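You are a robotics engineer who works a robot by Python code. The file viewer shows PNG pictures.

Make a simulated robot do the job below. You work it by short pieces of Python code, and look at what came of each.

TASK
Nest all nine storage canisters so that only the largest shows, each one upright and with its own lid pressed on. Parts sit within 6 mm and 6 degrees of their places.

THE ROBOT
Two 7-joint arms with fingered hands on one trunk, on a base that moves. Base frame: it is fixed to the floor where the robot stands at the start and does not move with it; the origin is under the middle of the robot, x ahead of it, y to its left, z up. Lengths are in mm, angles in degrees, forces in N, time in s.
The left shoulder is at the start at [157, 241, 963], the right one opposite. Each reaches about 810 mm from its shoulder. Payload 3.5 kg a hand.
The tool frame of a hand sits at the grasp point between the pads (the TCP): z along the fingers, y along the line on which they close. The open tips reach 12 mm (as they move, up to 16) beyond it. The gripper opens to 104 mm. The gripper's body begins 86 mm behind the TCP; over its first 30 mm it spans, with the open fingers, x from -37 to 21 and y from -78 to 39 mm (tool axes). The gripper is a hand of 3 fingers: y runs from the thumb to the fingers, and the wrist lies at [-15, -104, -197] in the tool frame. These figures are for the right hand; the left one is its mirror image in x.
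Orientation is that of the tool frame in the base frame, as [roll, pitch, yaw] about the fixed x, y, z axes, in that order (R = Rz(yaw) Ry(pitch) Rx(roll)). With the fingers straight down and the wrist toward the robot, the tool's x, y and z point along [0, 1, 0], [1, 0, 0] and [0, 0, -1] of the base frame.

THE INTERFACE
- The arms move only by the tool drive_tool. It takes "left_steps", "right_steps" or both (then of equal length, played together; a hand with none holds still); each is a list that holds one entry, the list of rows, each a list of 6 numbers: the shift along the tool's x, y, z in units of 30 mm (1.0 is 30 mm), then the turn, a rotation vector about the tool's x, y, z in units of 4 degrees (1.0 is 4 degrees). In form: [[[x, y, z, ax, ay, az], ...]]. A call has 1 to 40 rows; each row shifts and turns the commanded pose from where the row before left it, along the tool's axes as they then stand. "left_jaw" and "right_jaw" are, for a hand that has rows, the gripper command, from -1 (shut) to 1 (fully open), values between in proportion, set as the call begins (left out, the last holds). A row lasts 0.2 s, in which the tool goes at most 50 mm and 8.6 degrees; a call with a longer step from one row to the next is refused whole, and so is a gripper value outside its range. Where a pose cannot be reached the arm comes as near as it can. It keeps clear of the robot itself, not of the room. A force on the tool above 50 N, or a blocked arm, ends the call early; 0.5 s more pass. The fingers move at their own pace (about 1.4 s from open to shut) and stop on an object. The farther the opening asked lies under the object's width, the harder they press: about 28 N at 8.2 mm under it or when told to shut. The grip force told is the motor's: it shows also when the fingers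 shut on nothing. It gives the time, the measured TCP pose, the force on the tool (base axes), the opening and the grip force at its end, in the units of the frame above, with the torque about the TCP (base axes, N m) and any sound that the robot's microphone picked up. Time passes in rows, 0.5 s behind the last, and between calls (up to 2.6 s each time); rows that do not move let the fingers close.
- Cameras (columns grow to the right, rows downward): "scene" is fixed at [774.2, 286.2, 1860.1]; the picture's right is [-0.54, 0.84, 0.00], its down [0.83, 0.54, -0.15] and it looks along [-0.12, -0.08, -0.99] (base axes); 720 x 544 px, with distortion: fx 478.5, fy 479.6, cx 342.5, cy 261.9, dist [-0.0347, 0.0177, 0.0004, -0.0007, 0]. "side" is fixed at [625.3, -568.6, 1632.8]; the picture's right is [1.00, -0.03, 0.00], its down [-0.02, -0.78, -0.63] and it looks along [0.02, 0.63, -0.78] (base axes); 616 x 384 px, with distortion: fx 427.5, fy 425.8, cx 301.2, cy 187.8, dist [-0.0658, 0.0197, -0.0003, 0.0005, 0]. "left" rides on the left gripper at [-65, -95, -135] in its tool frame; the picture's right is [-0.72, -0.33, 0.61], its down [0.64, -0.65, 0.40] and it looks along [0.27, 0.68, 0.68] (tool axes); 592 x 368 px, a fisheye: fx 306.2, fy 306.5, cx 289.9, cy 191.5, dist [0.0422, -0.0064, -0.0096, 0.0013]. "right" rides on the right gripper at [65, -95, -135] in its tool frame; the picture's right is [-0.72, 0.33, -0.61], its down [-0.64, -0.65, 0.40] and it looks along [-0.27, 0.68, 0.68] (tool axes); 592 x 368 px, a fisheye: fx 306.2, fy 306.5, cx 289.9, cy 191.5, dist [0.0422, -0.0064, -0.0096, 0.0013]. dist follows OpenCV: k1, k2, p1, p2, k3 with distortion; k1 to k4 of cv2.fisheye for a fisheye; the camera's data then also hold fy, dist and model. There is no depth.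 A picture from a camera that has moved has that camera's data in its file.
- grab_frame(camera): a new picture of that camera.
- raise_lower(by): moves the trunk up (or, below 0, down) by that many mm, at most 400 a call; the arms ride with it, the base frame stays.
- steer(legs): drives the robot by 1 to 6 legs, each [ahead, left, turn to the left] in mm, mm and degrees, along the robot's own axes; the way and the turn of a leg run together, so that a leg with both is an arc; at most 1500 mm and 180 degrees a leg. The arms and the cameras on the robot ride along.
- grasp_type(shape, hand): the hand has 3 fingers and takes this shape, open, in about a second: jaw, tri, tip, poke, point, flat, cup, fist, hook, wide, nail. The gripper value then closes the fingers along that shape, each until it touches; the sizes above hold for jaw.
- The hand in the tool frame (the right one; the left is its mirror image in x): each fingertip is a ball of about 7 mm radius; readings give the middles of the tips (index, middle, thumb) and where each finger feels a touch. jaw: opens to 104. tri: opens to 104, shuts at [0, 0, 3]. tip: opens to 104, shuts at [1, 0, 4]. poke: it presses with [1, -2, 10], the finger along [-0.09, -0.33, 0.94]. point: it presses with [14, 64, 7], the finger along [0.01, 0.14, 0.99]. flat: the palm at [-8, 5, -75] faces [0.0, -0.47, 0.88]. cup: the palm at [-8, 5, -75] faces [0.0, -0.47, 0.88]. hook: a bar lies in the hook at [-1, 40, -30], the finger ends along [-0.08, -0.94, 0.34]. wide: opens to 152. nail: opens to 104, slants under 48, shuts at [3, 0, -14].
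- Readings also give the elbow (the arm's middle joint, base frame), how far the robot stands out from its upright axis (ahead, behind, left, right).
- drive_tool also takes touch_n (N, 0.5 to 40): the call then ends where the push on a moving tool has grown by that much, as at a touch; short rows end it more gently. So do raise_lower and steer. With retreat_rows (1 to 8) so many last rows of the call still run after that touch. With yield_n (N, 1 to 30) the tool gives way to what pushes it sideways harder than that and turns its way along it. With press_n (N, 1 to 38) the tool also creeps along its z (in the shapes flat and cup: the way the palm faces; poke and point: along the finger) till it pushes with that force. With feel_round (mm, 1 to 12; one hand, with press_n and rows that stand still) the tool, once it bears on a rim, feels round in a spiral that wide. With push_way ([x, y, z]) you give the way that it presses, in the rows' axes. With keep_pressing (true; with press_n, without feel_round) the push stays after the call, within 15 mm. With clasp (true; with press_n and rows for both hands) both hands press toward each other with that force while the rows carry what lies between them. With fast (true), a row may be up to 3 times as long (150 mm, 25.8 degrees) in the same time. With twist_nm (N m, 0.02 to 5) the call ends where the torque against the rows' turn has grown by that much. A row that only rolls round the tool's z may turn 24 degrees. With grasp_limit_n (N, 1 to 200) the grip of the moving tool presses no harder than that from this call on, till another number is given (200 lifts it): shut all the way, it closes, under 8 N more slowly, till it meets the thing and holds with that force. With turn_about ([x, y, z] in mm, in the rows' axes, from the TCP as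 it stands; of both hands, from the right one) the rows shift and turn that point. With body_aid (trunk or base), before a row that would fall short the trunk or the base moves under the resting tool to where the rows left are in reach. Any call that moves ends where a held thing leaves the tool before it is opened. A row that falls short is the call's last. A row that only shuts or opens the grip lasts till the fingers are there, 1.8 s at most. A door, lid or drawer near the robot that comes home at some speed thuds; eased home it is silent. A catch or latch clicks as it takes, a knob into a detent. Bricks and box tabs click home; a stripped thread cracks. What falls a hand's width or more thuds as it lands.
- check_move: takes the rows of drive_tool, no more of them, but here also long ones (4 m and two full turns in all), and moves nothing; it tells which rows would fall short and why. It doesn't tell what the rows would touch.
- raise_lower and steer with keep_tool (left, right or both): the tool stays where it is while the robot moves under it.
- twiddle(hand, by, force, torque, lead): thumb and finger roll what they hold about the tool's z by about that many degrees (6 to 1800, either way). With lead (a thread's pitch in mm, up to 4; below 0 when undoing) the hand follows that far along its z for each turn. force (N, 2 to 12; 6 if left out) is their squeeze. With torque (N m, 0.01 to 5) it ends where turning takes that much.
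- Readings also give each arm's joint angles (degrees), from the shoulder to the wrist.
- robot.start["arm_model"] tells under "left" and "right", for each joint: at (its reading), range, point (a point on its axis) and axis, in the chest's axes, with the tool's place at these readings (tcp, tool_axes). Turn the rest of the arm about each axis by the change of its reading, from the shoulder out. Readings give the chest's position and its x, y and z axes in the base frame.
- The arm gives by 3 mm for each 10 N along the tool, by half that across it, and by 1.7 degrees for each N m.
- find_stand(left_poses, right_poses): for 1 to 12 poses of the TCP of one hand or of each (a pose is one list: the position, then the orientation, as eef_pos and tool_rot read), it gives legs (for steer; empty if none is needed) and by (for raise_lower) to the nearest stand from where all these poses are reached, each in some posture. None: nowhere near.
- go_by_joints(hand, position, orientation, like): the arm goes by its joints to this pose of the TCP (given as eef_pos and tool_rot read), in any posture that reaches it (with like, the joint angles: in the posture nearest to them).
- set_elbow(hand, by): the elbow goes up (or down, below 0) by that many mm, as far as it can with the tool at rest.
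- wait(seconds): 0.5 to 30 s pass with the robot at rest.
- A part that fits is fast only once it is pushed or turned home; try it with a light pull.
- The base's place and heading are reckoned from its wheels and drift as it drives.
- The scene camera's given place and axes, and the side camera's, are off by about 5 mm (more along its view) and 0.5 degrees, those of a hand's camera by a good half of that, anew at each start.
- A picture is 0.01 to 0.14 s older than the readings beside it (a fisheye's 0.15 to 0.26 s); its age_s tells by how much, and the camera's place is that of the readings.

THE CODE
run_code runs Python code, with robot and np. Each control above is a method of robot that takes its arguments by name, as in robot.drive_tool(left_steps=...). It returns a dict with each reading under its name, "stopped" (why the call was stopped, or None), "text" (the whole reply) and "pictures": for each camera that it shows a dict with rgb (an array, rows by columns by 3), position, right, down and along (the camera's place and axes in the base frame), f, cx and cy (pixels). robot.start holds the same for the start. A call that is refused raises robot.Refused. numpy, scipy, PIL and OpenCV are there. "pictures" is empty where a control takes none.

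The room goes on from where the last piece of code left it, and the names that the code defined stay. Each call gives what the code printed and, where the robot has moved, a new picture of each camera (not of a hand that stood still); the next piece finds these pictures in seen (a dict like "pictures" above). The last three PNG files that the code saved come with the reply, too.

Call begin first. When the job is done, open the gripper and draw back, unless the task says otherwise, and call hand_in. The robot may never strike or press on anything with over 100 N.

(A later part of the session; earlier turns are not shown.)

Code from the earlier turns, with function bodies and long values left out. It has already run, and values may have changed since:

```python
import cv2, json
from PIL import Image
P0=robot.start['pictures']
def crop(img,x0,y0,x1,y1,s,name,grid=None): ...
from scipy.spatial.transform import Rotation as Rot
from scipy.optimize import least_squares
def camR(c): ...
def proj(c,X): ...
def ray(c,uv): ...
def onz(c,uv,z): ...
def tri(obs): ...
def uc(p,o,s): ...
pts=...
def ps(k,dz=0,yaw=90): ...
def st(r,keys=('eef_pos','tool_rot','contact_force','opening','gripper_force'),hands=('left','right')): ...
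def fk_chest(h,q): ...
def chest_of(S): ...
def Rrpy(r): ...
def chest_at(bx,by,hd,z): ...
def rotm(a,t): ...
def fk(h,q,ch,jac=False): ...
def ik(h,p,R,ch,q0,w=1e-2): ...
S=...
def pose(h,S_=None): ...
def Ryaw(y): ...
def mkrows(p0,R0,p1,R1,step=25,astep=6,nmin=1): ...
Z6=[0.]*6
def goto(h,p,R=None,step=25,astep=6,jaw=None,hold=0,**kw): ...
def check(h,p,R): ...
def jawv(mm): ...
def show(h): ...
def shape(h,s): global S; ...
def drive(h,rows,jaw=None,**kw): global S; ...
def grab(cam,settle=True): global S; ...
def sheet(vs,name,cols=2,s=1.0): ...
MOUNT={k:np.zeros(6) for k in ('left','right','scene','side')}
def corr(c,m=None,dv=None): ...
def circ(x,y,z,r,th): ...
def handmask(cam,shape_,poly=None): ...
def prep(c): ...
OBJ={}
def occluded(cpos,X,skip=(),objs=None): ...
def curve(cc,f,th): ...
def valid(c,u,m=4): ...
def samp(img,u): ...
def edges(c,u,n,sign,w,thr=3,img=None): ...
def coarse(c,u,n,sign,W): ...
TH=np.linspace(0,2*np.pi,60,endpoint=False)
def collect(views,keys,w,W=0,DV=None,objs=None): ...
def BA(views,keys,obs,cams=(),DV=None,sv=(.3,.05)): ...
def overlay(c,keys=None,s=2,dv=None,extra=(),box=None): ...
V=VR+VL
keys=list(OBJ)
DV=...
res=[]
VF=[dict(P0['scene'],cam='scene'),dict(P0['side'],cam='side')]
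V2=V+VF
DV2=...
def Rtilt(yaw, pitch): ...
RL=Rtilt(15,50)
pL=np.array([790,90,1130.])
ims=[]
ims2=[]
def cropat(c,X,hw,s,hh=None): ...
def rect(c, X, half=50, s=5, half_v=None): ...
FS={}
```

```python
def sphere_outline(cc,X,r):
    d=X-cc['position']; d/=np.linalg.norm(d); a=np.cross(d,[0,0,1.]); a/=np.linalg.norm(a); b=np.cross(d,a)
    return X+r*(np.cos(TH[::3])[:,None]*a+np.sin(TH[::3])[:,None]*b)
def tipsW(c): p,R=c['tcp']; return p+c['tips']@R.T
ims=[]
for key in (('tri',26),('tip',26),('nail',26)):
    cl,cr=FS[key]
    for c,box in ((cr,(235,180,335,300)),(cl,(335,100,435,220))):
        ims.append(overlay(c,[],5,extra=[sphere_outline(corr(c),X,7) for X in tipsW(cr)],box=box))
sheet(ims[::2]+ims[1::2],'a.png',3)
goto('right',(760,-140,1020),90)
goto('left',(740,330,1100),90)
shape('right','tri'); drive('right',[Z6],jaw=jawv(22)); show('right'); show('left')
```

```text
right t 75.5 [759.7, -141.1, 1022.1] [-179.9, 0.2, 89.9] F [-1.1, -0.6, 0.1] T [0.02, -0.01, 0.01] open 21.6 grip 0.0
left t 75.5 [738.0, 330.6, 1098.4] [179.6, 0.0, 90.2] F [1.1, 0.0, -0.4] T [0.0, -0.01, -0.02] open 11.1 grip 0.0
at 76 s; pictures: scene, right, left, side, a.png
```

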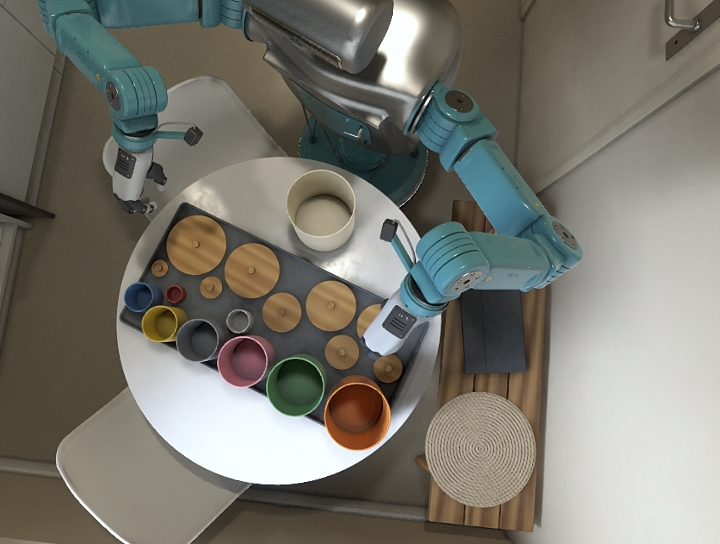

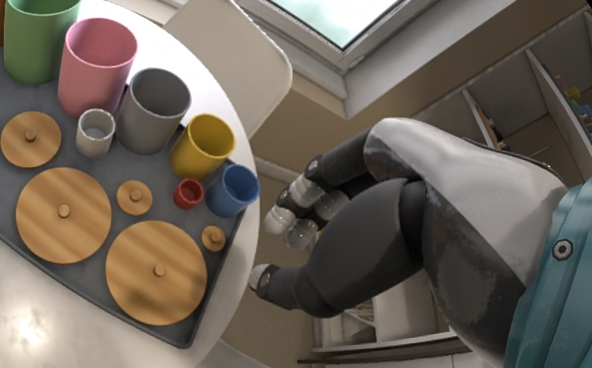

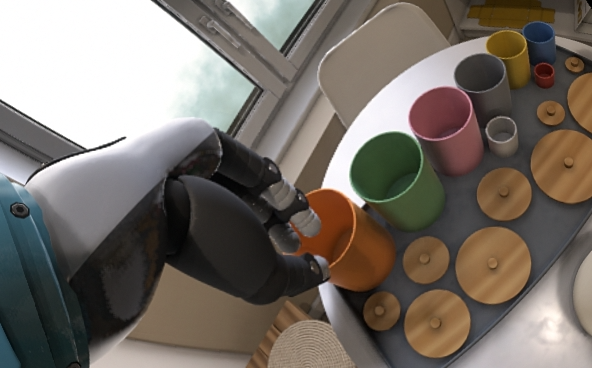

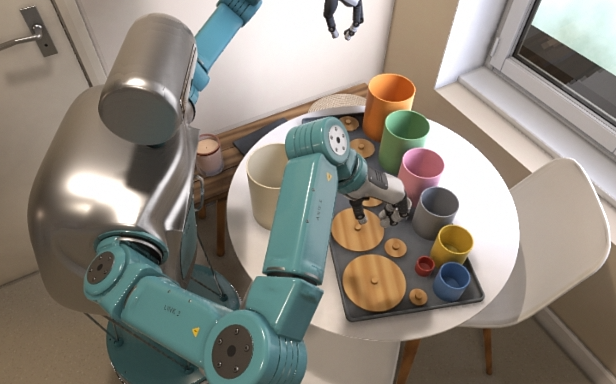

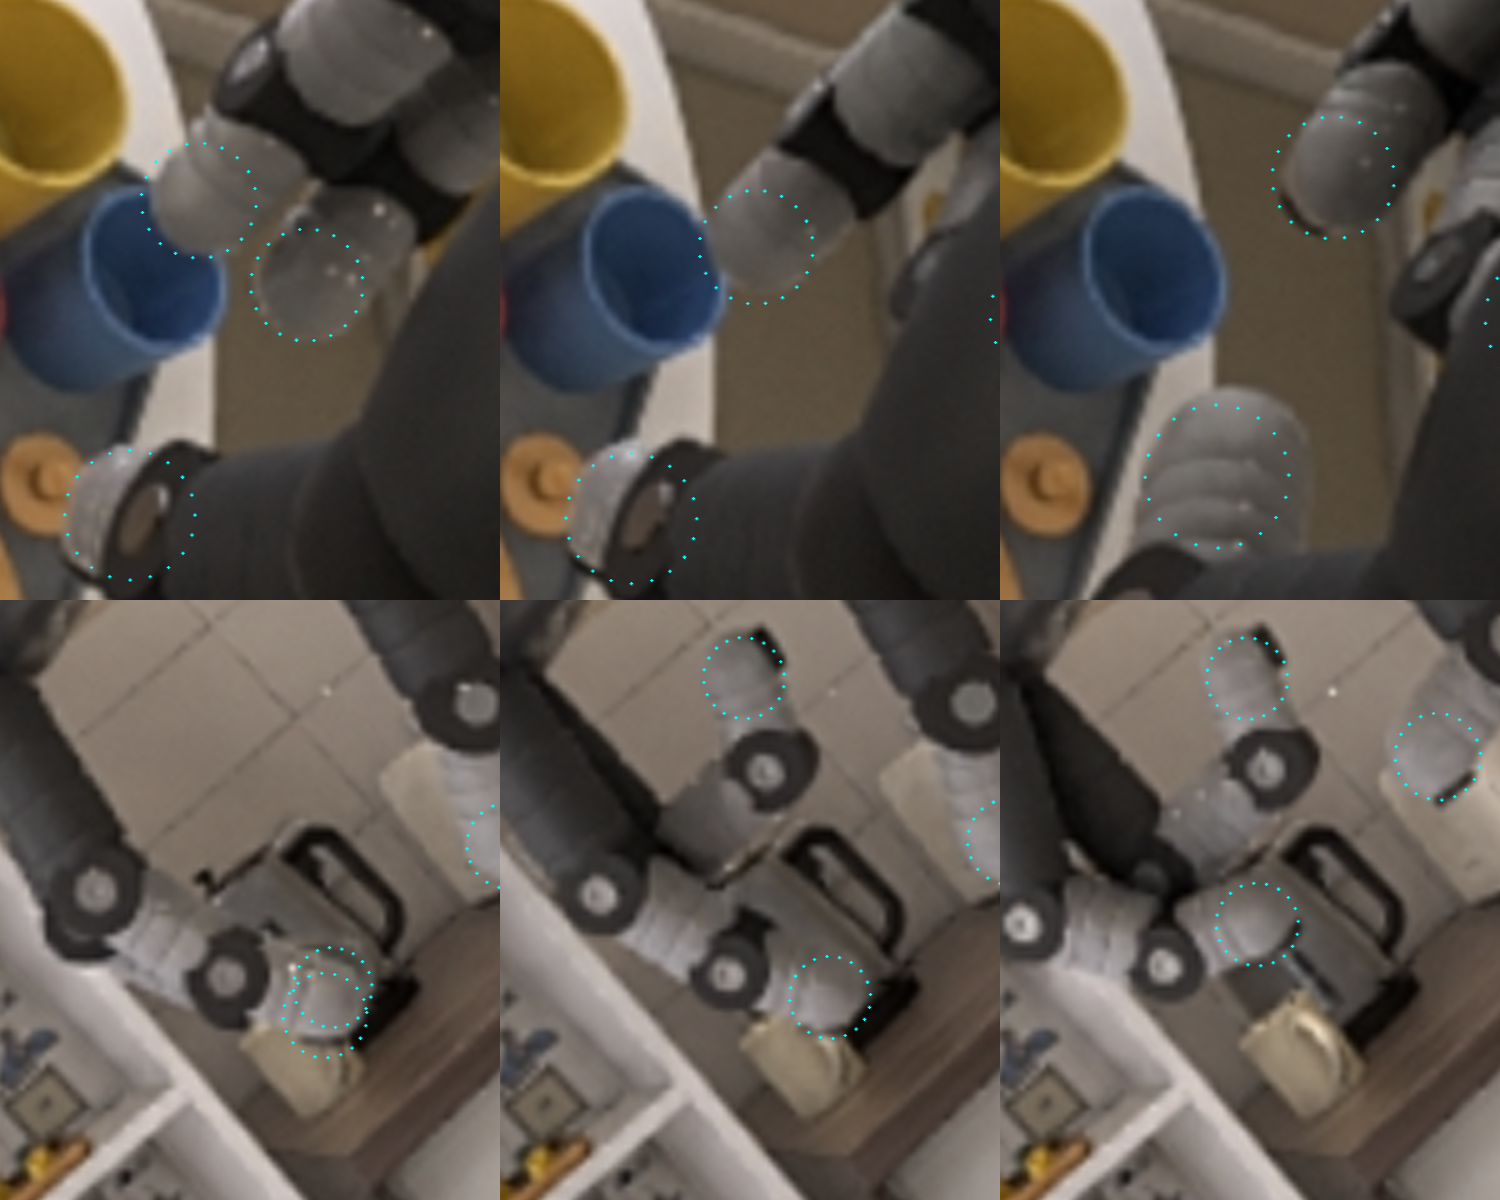

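```python
def hand_spheres(h,o,sh='tri'):
    a=(o-15)/2; L=[]
    def link(p,q,r0,r1,n=4):
        for t in np.linspace(0,1,n): L.append(list(np.array(p)*(1-t)+np.array(q)*t)+[r0*(1-t)+r1*t])
    for xs in ([(9,11,13,15),(-9,-9,-9,-8)] if sh=='tri' else [(0,3,7,15)]):
        P=[(xs[0],15+a,4),(xs[1],25+a,-11),(xs[2],34+a*.8,-37),(xs[3],30,-85)]
        link(P[0],P[1],7,8.5); link(P[1],P[2],8.5,9.5); link(P[2],P[3],9.5,11)
    if sh!='tri': link((-9,22,-37),(-8,30,-85),9.5,11); link((-9,22,-34),(-9,0,-34),9,9)
    link((0,-15-a,3),(0,-25-a,-18),8,9.5); link((0,-25-a,-18),(0,-35-a*.6,-52),9.5,12); link((0,-33-a*.5,-66),(0,-35,-95),18,22)
    link((-8,15,-108),(-12,-60,-112),28,28); link((-15,-70,-145),(-15,-104,-197),48,58); link((65,-95,-135),(65,-110,-155),22,22,2); link((65,-105,-150),(10,-80,-150),10,10)
    L=np.array(L,float)
    if h=='left': L[:,0]*=-1
    return L
def cyl_dist(X,o,solid=True):
    rr=np.hypot(X[:,0]-o[0],X[:,1]-o[1]); dr=rr-o[-1] if solid else np.abs(rr-(o[-1]-1.5))-1.5; dz=X[:,2]-o[2]
    return np.where((dr>0)&(dz>0),np.hypot(dr,dz),np.maximum(dr,dz))
def clear(h,p,R,o=22,sh='tri',skip=(),q=None,ch=None):
    R=Ryaw(R) if np.isscalar(R) else R
    L=hand_spheres(h,o,sh); X=p+L[:,:3]@R.T; r=L[:,3]
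    if q is not None:
        J=fk(h,q,ch)[2]; A=np.r_[np.linspace(J[3],J[5],8),np.linspace(J[1],J[3],6)]; X=np.r_[X,A]; r=np.r_[r,np.full(len(A),60)]
    return min((round(float((cyl_dist(X,ob)-r).min()),1),k) for k,ob in OBJ.items() if k[0]=='C' and k not in skip)
def scan(h,p,skip,yaws,sh='tri',ch=None,o=22):
    ch=ch or chest_of(S); q0=np.array(S[h+'_joint angles']); out=[]
    for y in yaws:
        q,e=ik(h,p,Ryaw(y),ch,q0); d=clear(h,p,y,o,sh,skip,q,ch); out.append('%d:%s%.0f%s'%(y,'' if e<1 else 'X(%d)'%e,d[0],d[1]))
    return ' '.join(out)
for sh in ('tri','tip'):
  print(sh)
  for k,dz in (('L1',11),('C1',14),('C2',0),('L2',11),('C2',14),('C3',0)):
    print(k,dz,scan('right',OBJ[k][:3]+[0,0,dz],(k,),range(-20,211,15),sh))
```

```text
tri
L1 11 -20:X(14)16C3 -5:21C1 10:26C1 25:22C3 40:13C3 55:4C3 70:-3C3 85:-7C3 100:-5C3 115:-5C3 130:-4C3 145:1C3 160:9C3 175:17C1 190:19C1 205:X(19)24C1
C1 14 -20:X(53)1C4 -5:X(34)-2C3 10:X(13)-7C3 25:-8C3 40:-4C3 55:-7C3 70:-10C4 85:-14C4 100:-15C4 115:-12C4 130:-14C4 145:-12C4 160:-7C4 175:2C4 190:X(21)3C3 205:X(42)-2C3
C2 0 -20:X(102)-13C6 -5:X(87)-8C6 10:X(69)0C6 25:X(49)-6C5 40:X(27)-9C5 55:X(6)-8C5 70:-8C5 85:-8C5 100:-7C6 115:-11C6 130:-11C6 145:-10C6 160:-10C6 175:X(4)-6C6 190:X(25)1C6 205:X(47)2C5
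L2 11 -20:X(35)27C5 -5:X(18)27C1 10:22C1 25:20C1 40:22C1 55:21C1 70:22C1 85:25C1 100:27C5 115:28C5 130:28C5 145:28C5 160:32C5 175:36C2 190:31C1 205:X(6)26C1
C2 14 -20:X(101)-9C6 -5:X(87)-4C6 10:X(69)2C5 25:X(49)-6C5 40:X(27)-9C5 55:X(6)-8C5 70:-8C5 85:-8C5 100:-7C6 115:-11C6 130:-11C6 145:-10C6 160:-10C6 175:X(4)-6C6 190:X(25)1C6 205:X(47)5C5
C3 0 -20:X(71)5C4 -5:X(51)5C4 10:X(30)8C4 25:X(8)13C4 40:20C4 55:27C4 70:32C4 85:24C4 100:16C4 115:8C4 130:3C4 145:1C4 160:X(11)2C4 175:X(33)2C4 190:X(54)2C4 205:X(74)5C4
tip
L1 11 -20:X(14)16C3 -5:21C1 10:26C1 25:26C3 40:17C3 55:9C3 70:2C3 85:-4C3 100:-5C3 115:-1C3 130:6C3 145:9C3 160:13C3 175:18C3 190:23C3 205:X(19)24C3
C1 14 -20:X(53)1C4 -5:X(34)4C3 10:X(13)-1C3 25:-5C3 40:-6C3 55:-2C3 70:-5C4 85:-12C4 100:-13C4 115:-12C4 130:-10C4 145:-3C4 160:-0C4 175:4C4 190:X(21)3C3 205:X(42)-2C3
C2 0 -20:X(102)-13C6 -5:X(87)-8C6 10:X(69)0C6 25:X(49)-2C5 40:X(27)-6C5 55:X(6)-8C5 70:-5C5 85:1C6 100:-5C6 115:-8C6 130:-10C6 145:-8C6 160:-2C6 175:X(4)-0C6 190:X(25)4C6 205:X(47)2C5
L2 11 -20:X(35)27C5 -5:X(18)27C6 10:22C6 25:23C1 40:22C1 55:24C1 70:29C1 85:32C5 100:30C5 115:28C5 130:31C5 145:34C5 160:36C5 175:37C1 190:31C1 205:X(6)26C1
C2 14 -20:X(101)-9C6 -5:X(87)-4C6 10:X(69)3C6 25:X(49)-1C5 40:X(27)-6C5 55:X(6)-8C5 70:-5C5 85:2C5 100:-4C6 115:-8C6 130:-10C6 145:-8C6 160:-2C6 175:X(4)2C6 190:X(25)6C6 205:X(47)5C5
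C3 0 -20:X(71)5C4 -5:X(51)5C4 10:X(30)8C4 25:X(8)13C4 40:20C4 55:27C4 70:35C4 85:32C4 100:23C4 115:15C4 130:9C4 145:4C4 160:X(11)3C4 175:X(33)5C4 190:X(54)9C4 205:X(74)16C4
at 76 s; pictures: none, as the robot has not moved
```

```python
print('tray corners',onz(corr(VF[0]),[uc(p,(100,150),4) for p in [(328,205),(1320,690),(75,680)]],745).round(0))
def scanwall(h,k,yaws,sh='tip',depth=7):
    ch=chest_of(S); q0=np.array(S[h+'_joint angles']); out=[]; o=OBJ[k]
    for y in yaws:
        p=o[:3]-Ryaw(y)[:,1]*(o[4]-1.8)+[0,0,-depth+3.5]
        q,e=ik(h,p,Ryaw(y),ch,q0); d=clear(h,p,y,14,sh,(k,),q,ch); out.append('%d:%s%.0f%s'%(y,'' if e<1 else 'X(%d)'%e,d[0],d[1]))
    return ' '.join(out)
for k in('C1','C2'): print(k,scanwall('right',k,range(10,181,15)))
for p in [(650,-130,765),(660,-50,785),(670,-110,765),(620,-100,785)]:
    print(p,scan('right',np.array(p,float),(),range(60,151,15)), ik('right',np.array(p,float),Ryaw(105),chest_of(S),np.array(S['right_joint angles']))[0].round(0))
chB=chest_at(212,-6,-10,1025)
for k,dz in (('L3',11),('L4',11),('L5',11),('L6',11),('L7',11),('L8',11),('C3',14),('C4',0),('C5',0),('C6',0),('C7',0),('C8',0)):
    print(k,dz,scan('left',OBJ[k][:3]+[0,0,dz],(k,),range(0,181,15),'tri',chB))
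```

```text
tray corners [[ 732. -215.  745.]
 [ 651.  439.  745.]
 [1045. -172.  745.]]
C1 10:X(18)8C3 25:8C3 40:9C4 55:6C4 70:4C4 85:4C4 100:4C4 115:6C4 130:9C4 145:11C4 160:10C4 175:5C3
C2 10:X(82)-4C6 25:X(58)11C6 40:X(32)14C6 55:X(5)13C6 70:12C6 85:13C6 100:14C6 115:16C6 130:18C6 145:20C6 160:20C6 175:15C5
(650, -130, 765) 60:27C9 75:48C9 90:X(6)74C9 105:X(9)103C9 120:X(4)133C9 135:129C9 150:123C9 [ 111.   46. -106.  143.   43.  -79.   91.]
(660, -50, 785) 60:-8C9 75:-8C9 90:-1C9 105:25C9 120:54C9 135:63C9 150:56C9 [109.  28. -97. 137.  48. -88.  96.]
(670, -110, 765) 60:10C9 75:27C9 90:51C9 105:79C9 120:109C9 135:119C9 150:113C9 [105.  43. -99. 140.  42. -82.  88.]
(620, -100, 785) 60:7C9 75:X(2)28C9 90:X(16)55C9 105:X(24)85C9 120:X(22)97C9 135:X(12)91C9 150:85C9 [ 119.   34. -107.  143.   51.  -82.  101.]
L3 11 0:8C8 15:5C8 30:2C8 45:1C8 60:-2C8 75:-2C8 90:-2C8 105:-3C8 120:0C8 135:6C8 150:12C8 165:20C8 180:3C8
L4 11 0:-37C8 15:-24C8 30:-6C8 45:7C7 60:7C7 75:7C7 90:6C7 105:8C7 120:10C8 135:11C8 150:9C8 165:9C8 180:-4C7
L5 11 0:5C7 15:19C7 30:22C2 45:24C2 60:19C9 75:18C9 90:24C9 105:18C9 120:16C9 135:21C9 150:30C9 165:41C6 180:39C2
L6 11 0:51C8 15:70C8 30:80C8 45:77C8 60:75C8 75:74C8 90:72C8 105:68C9 120:60C9 135:67C9 150:56C9 165:56C9 180:56C7
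L7 11 0:50C8 15:72C8 30:84C7 45:59C9 60:30C9 75:4C9 90:-13C9 105:-13C9 120:-1C9 135:-6C9 150:-3C9 165:9C9 180:27C9
L8 11 0:34C9 15:9C9 30:-10C9 45:-10C9 60:-0C9 75:-5C9 90:-8C9 105:-9C9 120:-8C9 135:5C9 150:22C9 165:34C9 180:43C9
C3 14 0:X(50)11C4 15:X(30)14C4 30:X(13)19C4 45:24C4 60:31C4 75:30C4 90:24C4 105:X(13)18C4 120:X(30)12C4 135:X(51)8C4 150:X(72)6C4 165:X(93)8C4 180:X(114)6C4
C4 0 0:X(43)12C5 15:X(22)11C5 30:X(3)13C5 45:18C5 60:24C5 75:31C5 90:38C5 105:34C5 120:X(5)27C5 135:X(24)19C5 150:X(45)13C5 165:X(67)9C5 180:X(88)8C5
C5 0 0:X(14)18C6 15:18C6 30:20C6 45:25C6 60:31C6 75:36C4 90:40C4 105:41C6 120:33C6 135:26C6 150:20C6 165:X(17)16C6 180:X(39)15C6
C6 0 0:24C7 15:23C7 30:25C7 45:30C7 60:36C7 75:42C5 90:47C5 105:46C7 120:38C7 135:30C7 150:24C7 165:21C7 180:20C7
C7 0 0:31C8 15:31C8 30:33C8 45:38C8 60:44C6 75:48C6 90:53C6 105:53C8 120:45C8 135:38C8 150:32C8 165:28C8 180:28C8
C8 0 0:X(23)46C7 15:X(4)47C7 30:45C7 45:46C7 60:50C7 75:55C7 90:60C7 105:65C7 120:65C7 135:60C7 150:56C7 165:52C7 180:50C7
at 76 s; pictures: none, as the robot has not moved
```

```python
def free_r(x,y,skip): return min((round(np.hypot(x-o[0],y-o[1])-o[-1],1),k) for k,o in OBJ.items() if k not in skip)
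for p in [(897,-90),(894,-86),(905,-20),(890,-80)]:
    print(p,free_r(*p,('C1',)),scan('right',np.array([*p,782.]),('C1',),range(10,181,15)))
for p in [(873,24),(875,22),(878,20),(884,18)]:
    print(p,free_r(*p,('C2',)),scan('right',np.array([*p,787.]),('C2',),range(55,181,15)))
```

```text
(897, -90) (np.float64(30.9), 'L9') 10:13C3 25:9C3 40:9C3 55:10C3 70:7C4 85:3C4 100:4C4 115:5C4 130:5C4 145:9C4 160:16C4 175:26C4
(894, -86) (np.float64(29.4), 'L9') 10:17C3 25:13C3 40:13C3 55:14C4 70:7C4 85:5C4 100:7C4 115:6C4 130:7C4 145:12C4 160:20C4 175:29C4
(905, -20) (np.float64(17.9), 'L2') 10:X(30)5C5 25:X(9)4C4 40:0C4 55:2C4 70:0C5 85:-8C5 100:-14C5 115:-15C5 130:-12C5 145:-14C5 160:-12C5 175:-6C5
(890, -80) (np.float64(27.1), 'L2') 10:23C3 25:20C3 40:20C3 55:14C4 70:9C4 85:7C4 100:10C4 115:8C4 130:10C4 145:16C4 160:24C4 175:34C4
(873, 24) (np.float64(30.4), 'L8') 55:1C5 70:-3C5 85:-2C5 100:-1C5 115:-2C5 130:2C5 145:9C5 160:18C5 175:27C5
(875, 22) (np.float64(31.0), 'L2') 55:0C5 70:-4C5 85:-4C5 100:-2C5 115:-4C5 130:-0C5 145:7C5 160:15C5 175:24C5
(878, 20) (np.float64(29.8), 'L2') 55:-2C5 70:-7C5 85:-7C5 100:-5C5 115:-6C5 130:-3C5 145:3C5 160:12C5 175:21C5
(884, 18) (np.float64(29.8), 'L2') 55:-6C5 70:-12C5 85:-13C5 100:-10C5 115:-12C5 130:-9C5 145:-3C5 160:6C5 175:15C5
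at 76 s; pictures: none, as the robot has not moved
```

```python
CT={}
for h in('left','right'):
    ps_=[];Rs=[]
    for vi,c in enumerate(V):
        if c['cam']!=h: continue
        cc=corr(c,dv=DV2[vi]); p,R=c['tcp']; ps_.append(R.T@(cc['position']-p)); Rs.append(camR(cc)@R)
    CT[h]=(np.mean(ps_,0),Rot.from_matrix(np.array(Rs)).mean().as_matrix()); print(h,CT[h][0].round(2),np.std(ps_,0).round(2))
def robust(d,s=.5): return np.sign(d)*np.sqrt(np.log1p((d/s)**2))*s
def localize(c,skip=(),W=4,sv=(1.,.15),extra_occ=None,verbose=True):
    prep(c); keys=[k for k in OBJ if k not in skip and k not in GONE]; dv=np.zeros(6); SV=np.array([sv[0]]*3+[sv[1]]*3)
    objs={k:OBJ[k] for k in OBJ if k not in GONE}
    for w,W_ in ((1.5,W),(1.5,0),(1.0,0)):
        obs=collect([c],keys,w,W=W_,DV=[dv],objs=objs)
        if not obs: break
        X=np.concatenate([circ(*OBJ[k][:3],OBJ[k][ri],th) for _,k,ri,th,e,n in obs]); E=np.concatenate([o[4] for o in obs]); N=np.concatenate([o[5] for o in obs])
        s=least_squares(lambda d:np.r_[robust(((proj(corr(c,dv=d),X)-E)*N).sum(1)),d/SV],dv); dv=s.x
    c['dv']=dv; cc=corr(c,dv=dv); c['cc']=cc
    if c['cam'] in CT:
        R=camR(cc).T@CT[c['cam']][1]; p=cc['position']-R@CT[c['cam']][0]; c['vis']=(p,R)
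        if verbose: print('  loc',sorted({o[1] for o in obs}),'med',np.median(np.abs(s.fun[:-6])).round(2) if obs else None,'dv',dv.round(2),'tcp',p.round(1),Rot.from_matrix(R).as_euler('xyz',degrees=True).round(1),'read',c['tcp'][0])
    return c
GONE=set()
def look(h,skip=(),**kw): return localize(grab(h),skip,**kw)
def vgoto(h,c,p,R=None,step=25,astep=6,jaw=None,hold=0,**kw):
    p0,R0=c['vis']; R=R0 if R is None else (Ryaw(R) if np.isscalar(R) else R)
    return drive(h,mkrows(p0,R0,np.array(p,float),R,step,astep)+[Z6]*hold,jaw,**kw)
def rel(h,d,step=25,jaw=None,hold=0,**kw):
    p0,R0=pose(h); return drive(h,mkrows(p0,R0,p0+np.array(d,float),R0,step)+[Z6]*hold,jaw,**kw)
def fitobj(k,cs,free=(0,1),W=4):
    o=OBJ[k].copy(); free=list(free)
    for w,W_ in ((1.5,W),(1.5,0),(1.0,0)):
        objs={kk:OBJ[kk] for kk in OBJ if kk not in GONE}; objs[k]=o
        obs=collect(cs,[k],w,W=W_,DV=[c['dv'] for c in cs],objs=objs)
        if not obs: print('no obs',k); return None
        def f(x):
            oo=o.copy(); oo[free]=x
            return np.concatenate([robust(((proj(cs[vi]['cc'],circ(*oo[:3],oo[ri],th))-e)*n).sum(1)) for vi,_,ri,th,e,n in obs])
        s=least_squares(f,o[free]); o[free]=s.x
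    print('  fit',k,o.round(2),'was',OBJ[k][:3].round(2),'n',len(s.fun),'med',np.median(np.abs(s.fun)).round(2)); return o
shape('right','tip'); drive('right',[Z6],jaw=jawv(14))
o=OBJ['C1']; yaw=40; pg=o[:3]-Ryaw(yaw)[:,1]*18.3+[0,0,-3.5]
print(pg,check('right',pg+[0,0,80],yaw))
goto('right',pg+[0,0,80],yaw); c=look('right')
vgoto('right',c,pg+[0,0,25],yaw,step=12); c=look('right'); show('right'); print(S['right_fingertips'])
Image.fromarray(overlay(c,s=2.5,dv=c['dv'])).save('a.png')
```

```text
left [ -61.4   -92.46 -135.22] [0.92 0.59 0.33]
right [  62.21  -91.78 -134.75] [0.38 0.9  0.61]
[908.59332234 -77.17160834 764.6325252 ] every row is in reach
right fingertips at the last pose, as now bent (base frame): [[917.0, -85.0, 841.0], [898.0, -78.0, 892.0], [898.0, -64.0, 842.0]]
  loc ['C1', 'C2', 'C3', 'C4', 'C5', 'L2', 'L9'] med 0.28 dv [ 0.31  0.31 -1.05  0.12  0.02  0.  ] tcp [910.2 -75.  844.3] [-179.6   -0.2   39.9] read [909.4 -74.7 845.5]
  loc ['C1', 'C3', 'C4', 'C5', 'L2'] med 0.3 dv [ 0.12 -0.23  0.58  0.28  0.08  0.05] tcp [907.3 -77.1 790.9] [180.   -0.1  40. ] read [905.  -77.3 791.9]
right t 83.4 [905.0, -77.3, 791.9] [179.6, -0.2, 40.1] F [-1.0, -0.2, -0.4] T [0.01, -0.02, 0.03] open 12.9 grip 0.0
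[[1.0, 13.2, 3.8], [-9.8, -4.1, -47.1], [0.3, -15.3, 2.5]]
at 83 s; pictures: scene, right, side, a.png
```

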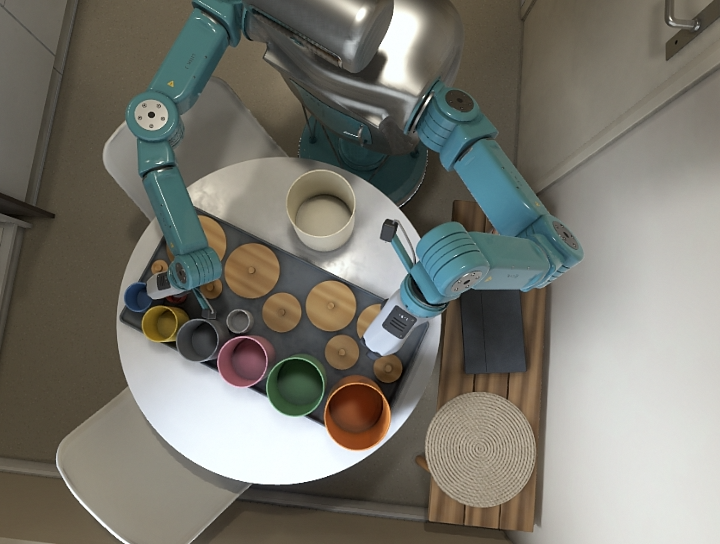

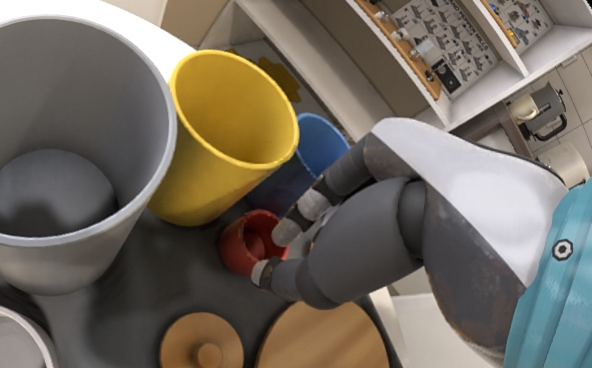

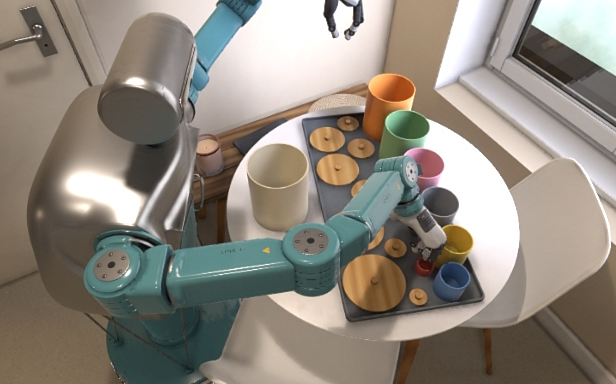

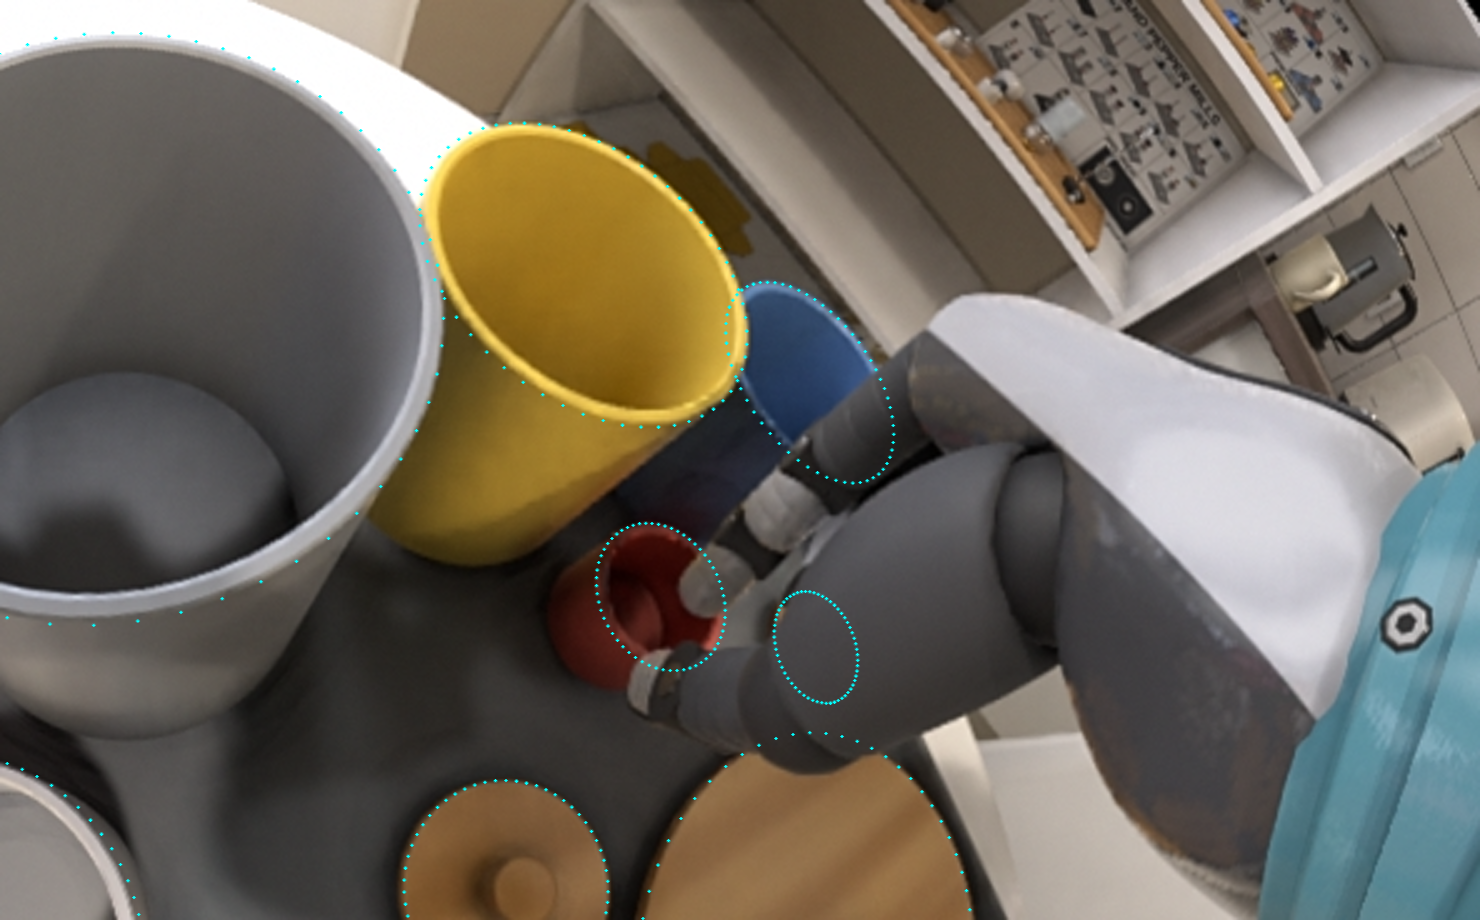

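```python
V3=V+[c]; DV3=np.r_[DV2[:len(V)],[c['dv']]]
dat=[]
for vi,cv in enumerate(V3):
    cc=corr(cv,dv=DV3[vi])
    for i in range(1,9):
        k='C%d'%i; o=OBJ[k]; rm=(o[3]+o[4])/2
        if ((o[:3]-cc['position'])@cc['along'])<50: continue
        f=lambda th,r=rm:circ(*o[:3],r,th)
        u,n=curve(cc,f,TH); sca=((proj(cc,f(TH,rm+1))-u)*n).sum(1); ok=valid(cv,u,10)&~occluded(cc['position'],f(TH),(k,))
        if ok.sum()<5: continue
        u,n,sca=u[ok],n[ok],sca[ok]; hw=np.maximum(1.3*sca,1.3)[:,None]
        e1,o1=edges(cv,u-hw*n,n,1,2,8); e2,o2=edges(cv,u+hw*n,n,-1,2,8); g=o1&o2
        dat+=list(zip(sca[g],((e2-e1)*n).sum(1)[g]))
dat=np.array(dat)
for a in np.arange(.3,3.6,.3):
    m=(dat[:,0]>a)&(dat[:,0]<a+.3)
    if m.sum(): print(round(np.median(dat[m,0]),2),np.median(dat[m,1]).round(2),m.sum())
s=least_squares(lambda x:robust(2*((dat[:,0]*x[0]/2)**x[2]+x[1]**x[2])**(1/x[2])-dat[:,1]),[2.5,1,3]); print(s.x); WALLFIT=s.x
```

```text
0.5 2.18 1274
0.72 2.47 1096
0.96 2.88 389
1.3 4.17 23
1.72 4.83 16
1.9 5.14 7
2.28 6.22 9
2.54 8.02 2
2.83 8.78 3
3.13 9.47 3
3.42 9.82 4
3.7 8.92 4
[2.70194697 1.0185626  3.40978161]
at 83 s; pictures: none, as the robot has not moved
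```

```python
WT=2.7
def collect(views,keys,w,W=0,DV=None,objs=None):
    objs=objs or OBJ; out=[]
    for vi,c in enumerate(views):
        prep(c); cc=corr(c,dv=None if DV is None else DV[vi])
        for k in keys:
            o=objs[k]
            if ((o[:3]-cc['position'])@cc['along'])<50: continue
            for ri,sign in ([(3,-1)] if k[0]=='L' else [(3,1),(4,-1)]):
                if W and ri==4: continue
                f=lambda th,r=o[ri]:circ(o[0],o[1],o[2],r,th)
                u,n=curve(cc,f,TH); off=np.zeros(len(u))
                if k[0]=='C':
                    a=np.abs(((proj(cc,f(TH,o[ri]+1))-u)*n).sum(1))*WT/2; off=-sign*((a**3.4+1.02**3.4)**(1/3.4)-a)
                ok=valid(c,u,4+W/2)&~occluded(cc['position'],f(TH),(k,),objs)
                if ok.sum()<(20 if W else 12): continue
                u,n,th,off=u[ok],n[ok],TH[ok],off[ok]; u=u+off[:,None]*n
                if W: u=u+coarse(c,u,n,sign,W)
                e,ok=edges(c,u,n,sign,w); e=e-off[:,None]*n
                if ok.sum()>=8: out.append((vi,k,ri,th[ok],e[ok],n[ok]))
    return out
RAD=lambda i:19.8+6.5*(i-1)
for i in range(1,10): OBJ['C%d'%i][3:]=[RAD(i)-WT,RAD(i)]
V2=V+VF+[c]; DV2=np.r_[DV2,[c['dv']]]
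for w in (1.5,1.2):
    obs=collect(V2,keys,w,DV=DV2); DV2=BA(V2,keys,obs,('left','right','scene','side'),DV2,sv=(.4,.08))
for k in sorted(OBJ): print(k,OBJ[k].round(2))
print(MOUNT,DV2[-1])
for h in('left','right'):
    ps_=[];Rs=[]
    for vi,cv in enumerate(V2):
        if cv['cam']!=h: continue
        cc=corr(cv); p,R=cv['tcp']; ps_.append(R.T@(cc['position']-p)); Rs.append(camR(cc)@R)
    CT[h]=(np.mean(ps_,0),Rot.from_matrix(np.array(Rs)).mean().as_matrix()); print(h,CT[h][0].round(2),np.std(ps_,0).round(2))
OBJ0={k:v.copy() for k,v in OBJ.items()}
c=localize(c)
```

```text
median resid 0.121 n 15307
median resid 0.12 n 15273
C1 [920.09 -91.44 768.1   17.08  19.76]
C2 [887.81  71.46 785.37  23.47  26.2 ]
C3 [ 965.11 -142.03  803.82   30.09   32.73]
C4 [983.7  -61.36 821.69  36.76  39.49]
C5 [964.64  33.1  839.34  43.9   46.32]
C6 [944.71 141.03 857.18  49.93  52.38]
C7 [923.99 261.22 874.95  56.62  58.96]
C8 [901.31 395.22 892.06  62.7   65.15]
C9 [584.97  99.62 905.72  69.47  71.79]
L1 [ 893.01 -163.37  747.25   19.82]
L2 [862.85 -34.29 747.07  26.21]
L3 [791.3  411.6  745.82  32.86]
L4 [818.74 304.23 746.01  39.31]
L5 [819.31 137.22 746.78  45.73]
L6 [723.22 344.6  746.11  52.28]
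L7 [744.11 224.42 746.65  58.73]
L8 [777.11  23.3  747.08  65.18]
L9 [ 799.42 -122.92  747.33   71.74]
{'left': array([-2.51877128,  0.35078725,  2.9191535 ,  0.08496804, -0.15438735,  0.04115024]), 'right': array([ 3.00433467, -0.49226178,  2.57770705,  0.13133379,  0.11935106,  0.07800629]), 'scene': array([-1.13100629,  1.2850243 , -3.3675638 ,  0.2098945 ,  0.34485077,  0.23747114]), 'side': array([-3.09344948, -1.27706514,  2.54912943, -0.23372832,  0.07173184,  0.10356034])} [-0.08850397  0.48603815  0.32780657  0.0908537   0.03635734 -0.00948942]
left [ -61.62  -92.   -135.39] [1.06 0.78 0.51]
right [  61.96  -91.25 -134.86] [0.82 1.14 0.58]
  loc ['C1', 'C3', 'C4', 'C5', 'L2', 'L9'] med 0.29 dv [-0.41  0.54  0.59  0.08 -0.03  0.02] tcp [906.9 -77.1 790.7] [179.7  -0.1  40.1] read [905.  -77.3 791.9]
at 83 s; pictures: none, as the robot has not moved
```

```python
o=OBJ['C1']; yaw=40; pg=o[:3]-Ryaw(yaw)[:,1]*18.3+[0,0,-4]
vgoto('right',c,pg,yaw,step=5,touch_n=3); show('right')
c=look('right')
if not S['stopped']:
    drive('right',[Z6]*2,jaw=-1,grasp_limit_n=8); show('right'); print(S['text'])
    c1=look('right',('C1',))
    rel('right',(0,0,5),step=3); show('right'); c2=look('right',('C1',))
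    sheet([cropat(x,pose('right')[0],60,4) for x in (c,c1,c2)],'a.png',3)
```

```text
right t 85.1 [908.0, -78.0, 764.3] [179.8, 0.3, 40.1] F [-0.8, 0.0, 0.7] T [-0.01, 0.02, 0.03] open 12.9 grip 0.0
  loc ['C3', 'C4', 'C5', 'L2', 'L9'] med 0.33 dv [ 0.75 -0.22 -0.21 -0.04 -0.09  0.07] tcp [908.1 -77.6 764.5] [179.7   0.4  40.1] read [908.  -77.9 764.1]
right t 86.9 [908.0, -78.0, 764.2] [179.8, 0.3, 40.1] F [0.2, -0.5, -0.1] T [-0.01, 0.05, 0.0] open 2.0 grip 8.0
t: 86.9
left_eef_pos: [737.4, 330.2, 1100.3]
left_tool_rot: [179.6, 0.0, 90.2]
left_contact_force: [0.1, -0.1, 0.4]
left_mean force: [-0.2, 0.1, -0.09]
left_ft_torque: [0.02, 0.01, -0.01]
left_opening: 11.1
left_gripper_force: 0.0
left_shape: tri
left_fingertips: [[-9.4, 13.1, 4.4], [9.0, 13.0, 4.4], [0.1, -13.3, 3.3]]
left_joint angles: [134.2, 60.6, -65.2, 99.7, 86.6, -105.0, 37.2]
left_elbow: [490.1, 484.6, 1098.5]
right_eef_pos: [908.0, -78.0, 764.2]
right_tool_rot: [179.8, 0.3, 40.1]
right_contact_force: [0.2, -0.5, -0.1]
right_mean force: [-0.02, -0.15, 0.14]
right_ft_torque: [-0.01, 0.05, 0.0]
right_opening: 2.0
right_gripper_force: 8.0
right_shape: tip
right_fingertips: [[2.7, 6.4, 4.1], [-9.0, -3.6, -50.9], [0.0, -7.2, 2.1]]
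right_touch: [[0.0, 1.3, 4.5], -, [-0.1, -2.2, 2.5]]
right_joint angles: [108.1, -0.7, -101.9, 54.2, 60.8, -90.9, 107.4]
right_elbow: [645.8, -213.7, 1004.8]
right joints allow a turn about the tool's z of: [20.0, -130.0]
trunk travel left (down, up): [-115.0, 639.0]
robot x, y, heading: [211.1, -7.9, 0.5]
stands out: [738.0, 240.0, 562.0, 296.0]
chest position: [326.4, -7.6, 1021.3]
chest axes: [[0.9474, 0.0056, -0.3199], [-0.0059, 1.0, 0.0], [0.3199, 0.0019, 0.9475]]
  loc ['C3', 'C4', 'C5', 'L2', 'L9'] med 0.32 dv [ 0.83 -0.15 -0.18 -0.03 -0.07  0.06] tcp [908.1 -77.7 764.6] [179.7   0.4  40.1] read [908.  -77.9 764.2]
right t 88.2 [908.4, -77.7, 768.4] [179.8, 0.3, 40.1] F [-0.3, -0.9, -0.3] T [0.01, -0.01, 0.0] open 1.2 grip 7.4
  loc ['C3', 'C4', 'C5', 'L2', 'L9'] med 0.33 dv [ 0.19  0.76  0.46  0.08 -0.05  0.02] tcp [908.3 -77.6 769.2] [179.8   0.4  40.2] read [908.4 -77.6 768.4]
at 89 s; pictures: scene, right, side, a.png
```

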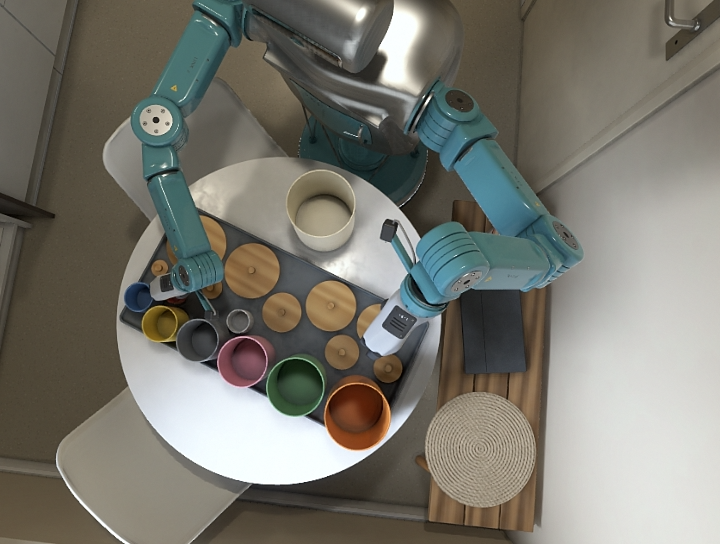

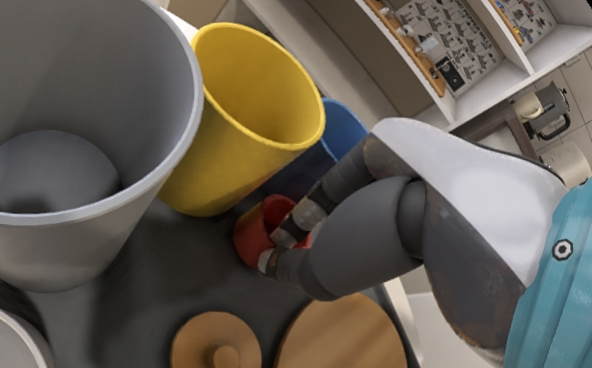

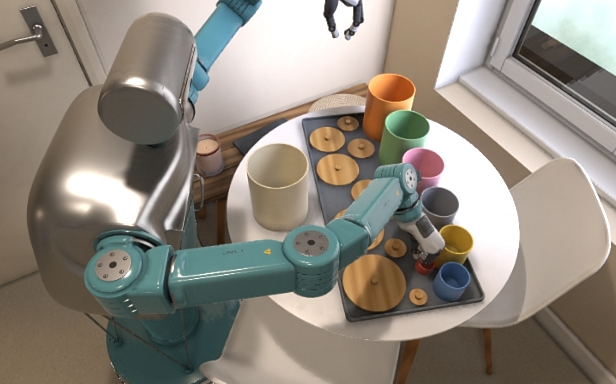

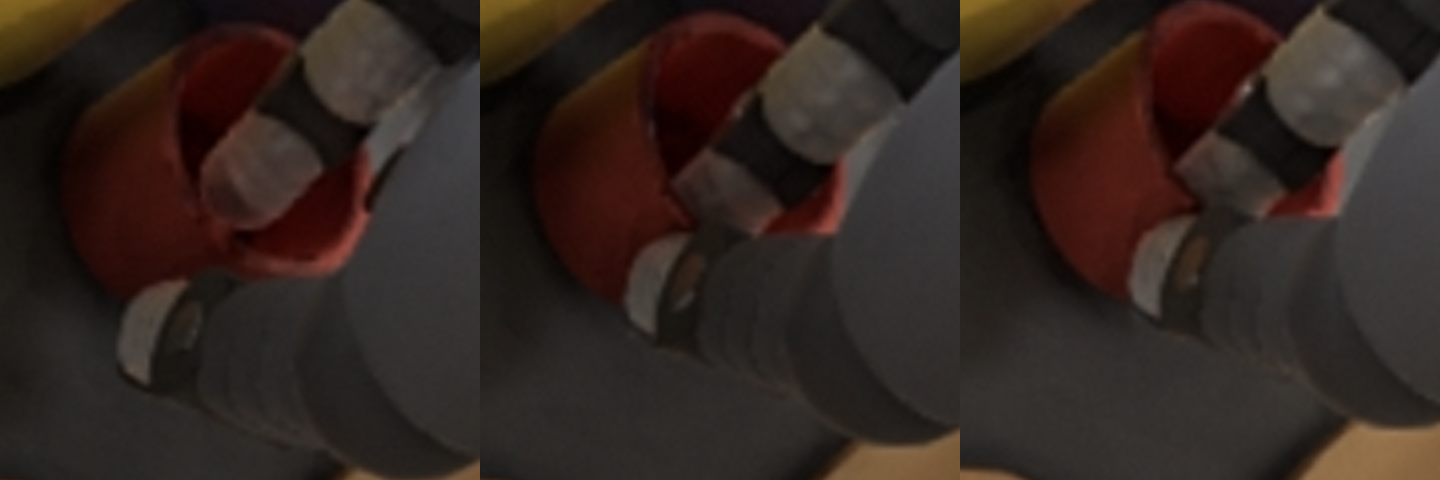

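```python
rel('right',(0,0,4),step=4)
rel('right',(-31,11,0),step=8); show('right'); ca=look('right',('C1',))
rel('right',(0,0,-9),step=1.5,touch_n=1.5); show('right'); cb=look('right',('C1',))
sheet([cropat(x,x['vis'][0],70,4) for x in (ca,cb)],'a.png',2)
```

```text
right t 90.7 [877.8, -67.3, 773.8] [179.7, 0.3, 39.9] F [-1.0, -0.4, -0.1] T [0.02, 0.03, -0.03] open 1.2 grip 7.7
  loc ['C2', 'C3', 'C4', 'C5', 'L2', 'L9'] med 0.28 dv [-0.46  0.69 -0.62 -0.07 -0.06  0.01] tcp [877.8 -67.4 773.4] [179.7   0.3  40.2] read [877.8 -67.1 773.6]
right t 92.8 [876.4, -67.3, 764.9] [179.8, 0.2, 40.1] F [-0.3, -0.2, 0.0] T [-0.01, 0.02, 0.0] open 0.8 grip 8.2
  loc ['C2', 'C3', 'C4', 'C5', 'L2', 'L9'] med 0.29 dv [-0.36  0.15 -0.55 -0.08 -0.1   0.03] tcp [877.1 -67.4 763.7] [179.7   0.3  40.2] read [876.4 -67.2 764.9]
at 93 s; pictures: scene, right, side, a.png
```

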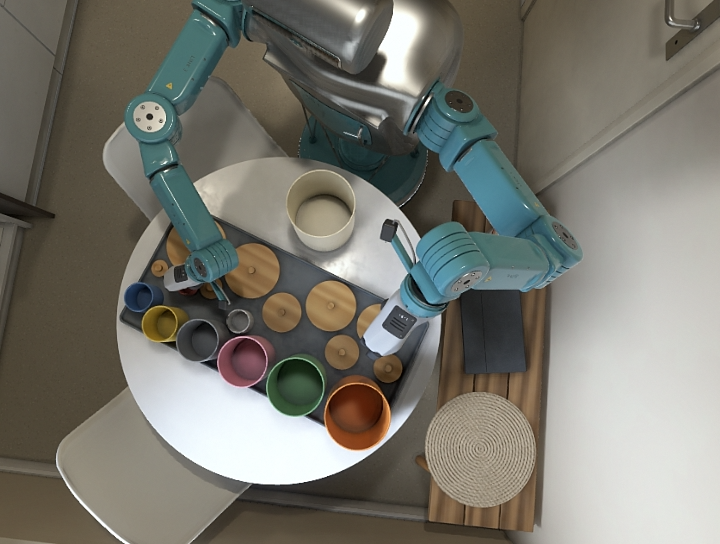

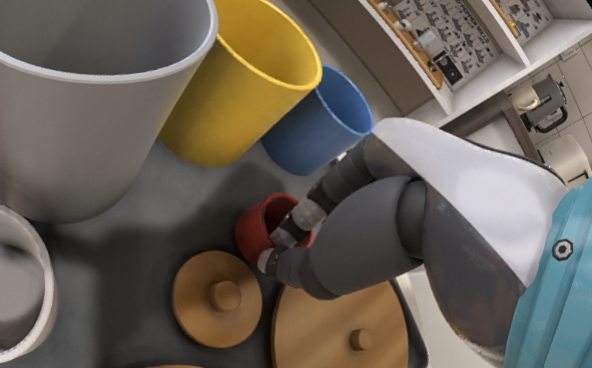

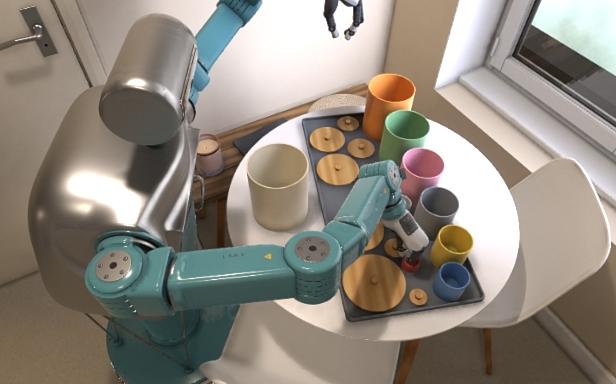

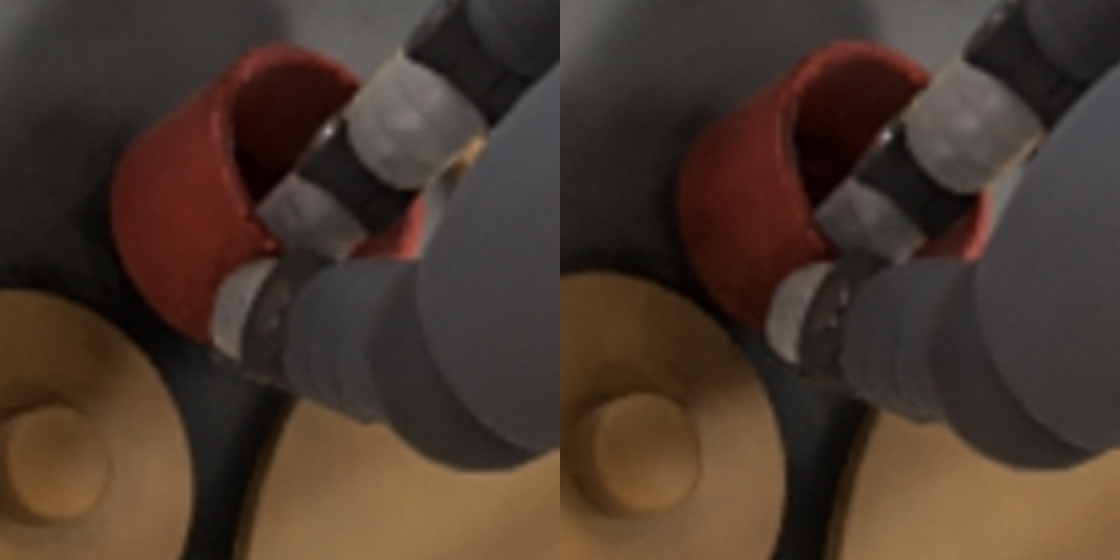

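```python
drive('right',[Z6]*2,jaw=jawv(14)); rel('right',(0,0,30),step=8); rel('right',(-10,0,60))
OBJ['C1'][:2]=(888,-80)
c=look('right',('C1',)); OBJ['C1']=fitobj('C1',[c],W=6); a=overlay(c,s=1.5,dv=c['dv'])
o=OBJ['C2']; yaw=130; pg=o[:3]-Ryaw(yaw)[:,1]*24.8+[0,0,-5]
print(check('right',pg+[-15,-15,90],yaw))
goto('right',pg+[-15,-15,90],yaw); c=look('right')
vgoto('right',c,pg+[0,0,25],yaw,step=12); c=look('right'); show('right')
sheet([a,overlay(c,s=1.5,dv=c['dv'])],'a.png',1)
```

```text
loc ['C2', 'C3', 'C4', 'C5', 'L2', 'L8', 'L9'] med 0.26 dv [-0.47 -0.86 -0.29 -0.07 -0.17  0.07] tcp [867.1 -68.3 853.3] [179.6   0.4  40.1] read [867.2 -68.2 853.5]
  fit C1 [890.55 -79.8  768.1   17.08  19.76] was [888.  -80.  768.1] n 116 med 0.16
every row is in reach
right fingertips at the last pose, as now bent (base frame): [[864.0, 50.0, 867.0], [856.0, 32.0, 918.0], [843.0, 32.0, 868.0]]
  loc ['C2', 'C4', 'C6', 'C7', 'L2', 'L3', 'L4', 'L5', 'L6', 'L7', 'L8'] med 0.14 dv [-0.51  0.24  0.59 -0.    0.03 -0.04] tcp [852.7  41.1 870.7] [179.8   0.  130. ] read [852.9  42.3 869.4]
  loc ['C2', 'C4', 'C6', 'L2', 'L4', 'L5', 'L6', 'L7', 'L8'] med 0.15 dv [ 0.15  0.19 -0.6   0.01 -0.03 -0.04] tcp [870.   54.9 804.9] [180.    0.  129.9] read [870.5  55.7 805.7]
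right t 103.8 [870.5, 55.7, 805.7] [179.9, 0.1, 130.0] F [0.4, 0.7, 0.6] T [0.0, 0.03, 0.0] open 13.0 grip 0.0
at 104 s; pictures: scene, right, side, a.png
```

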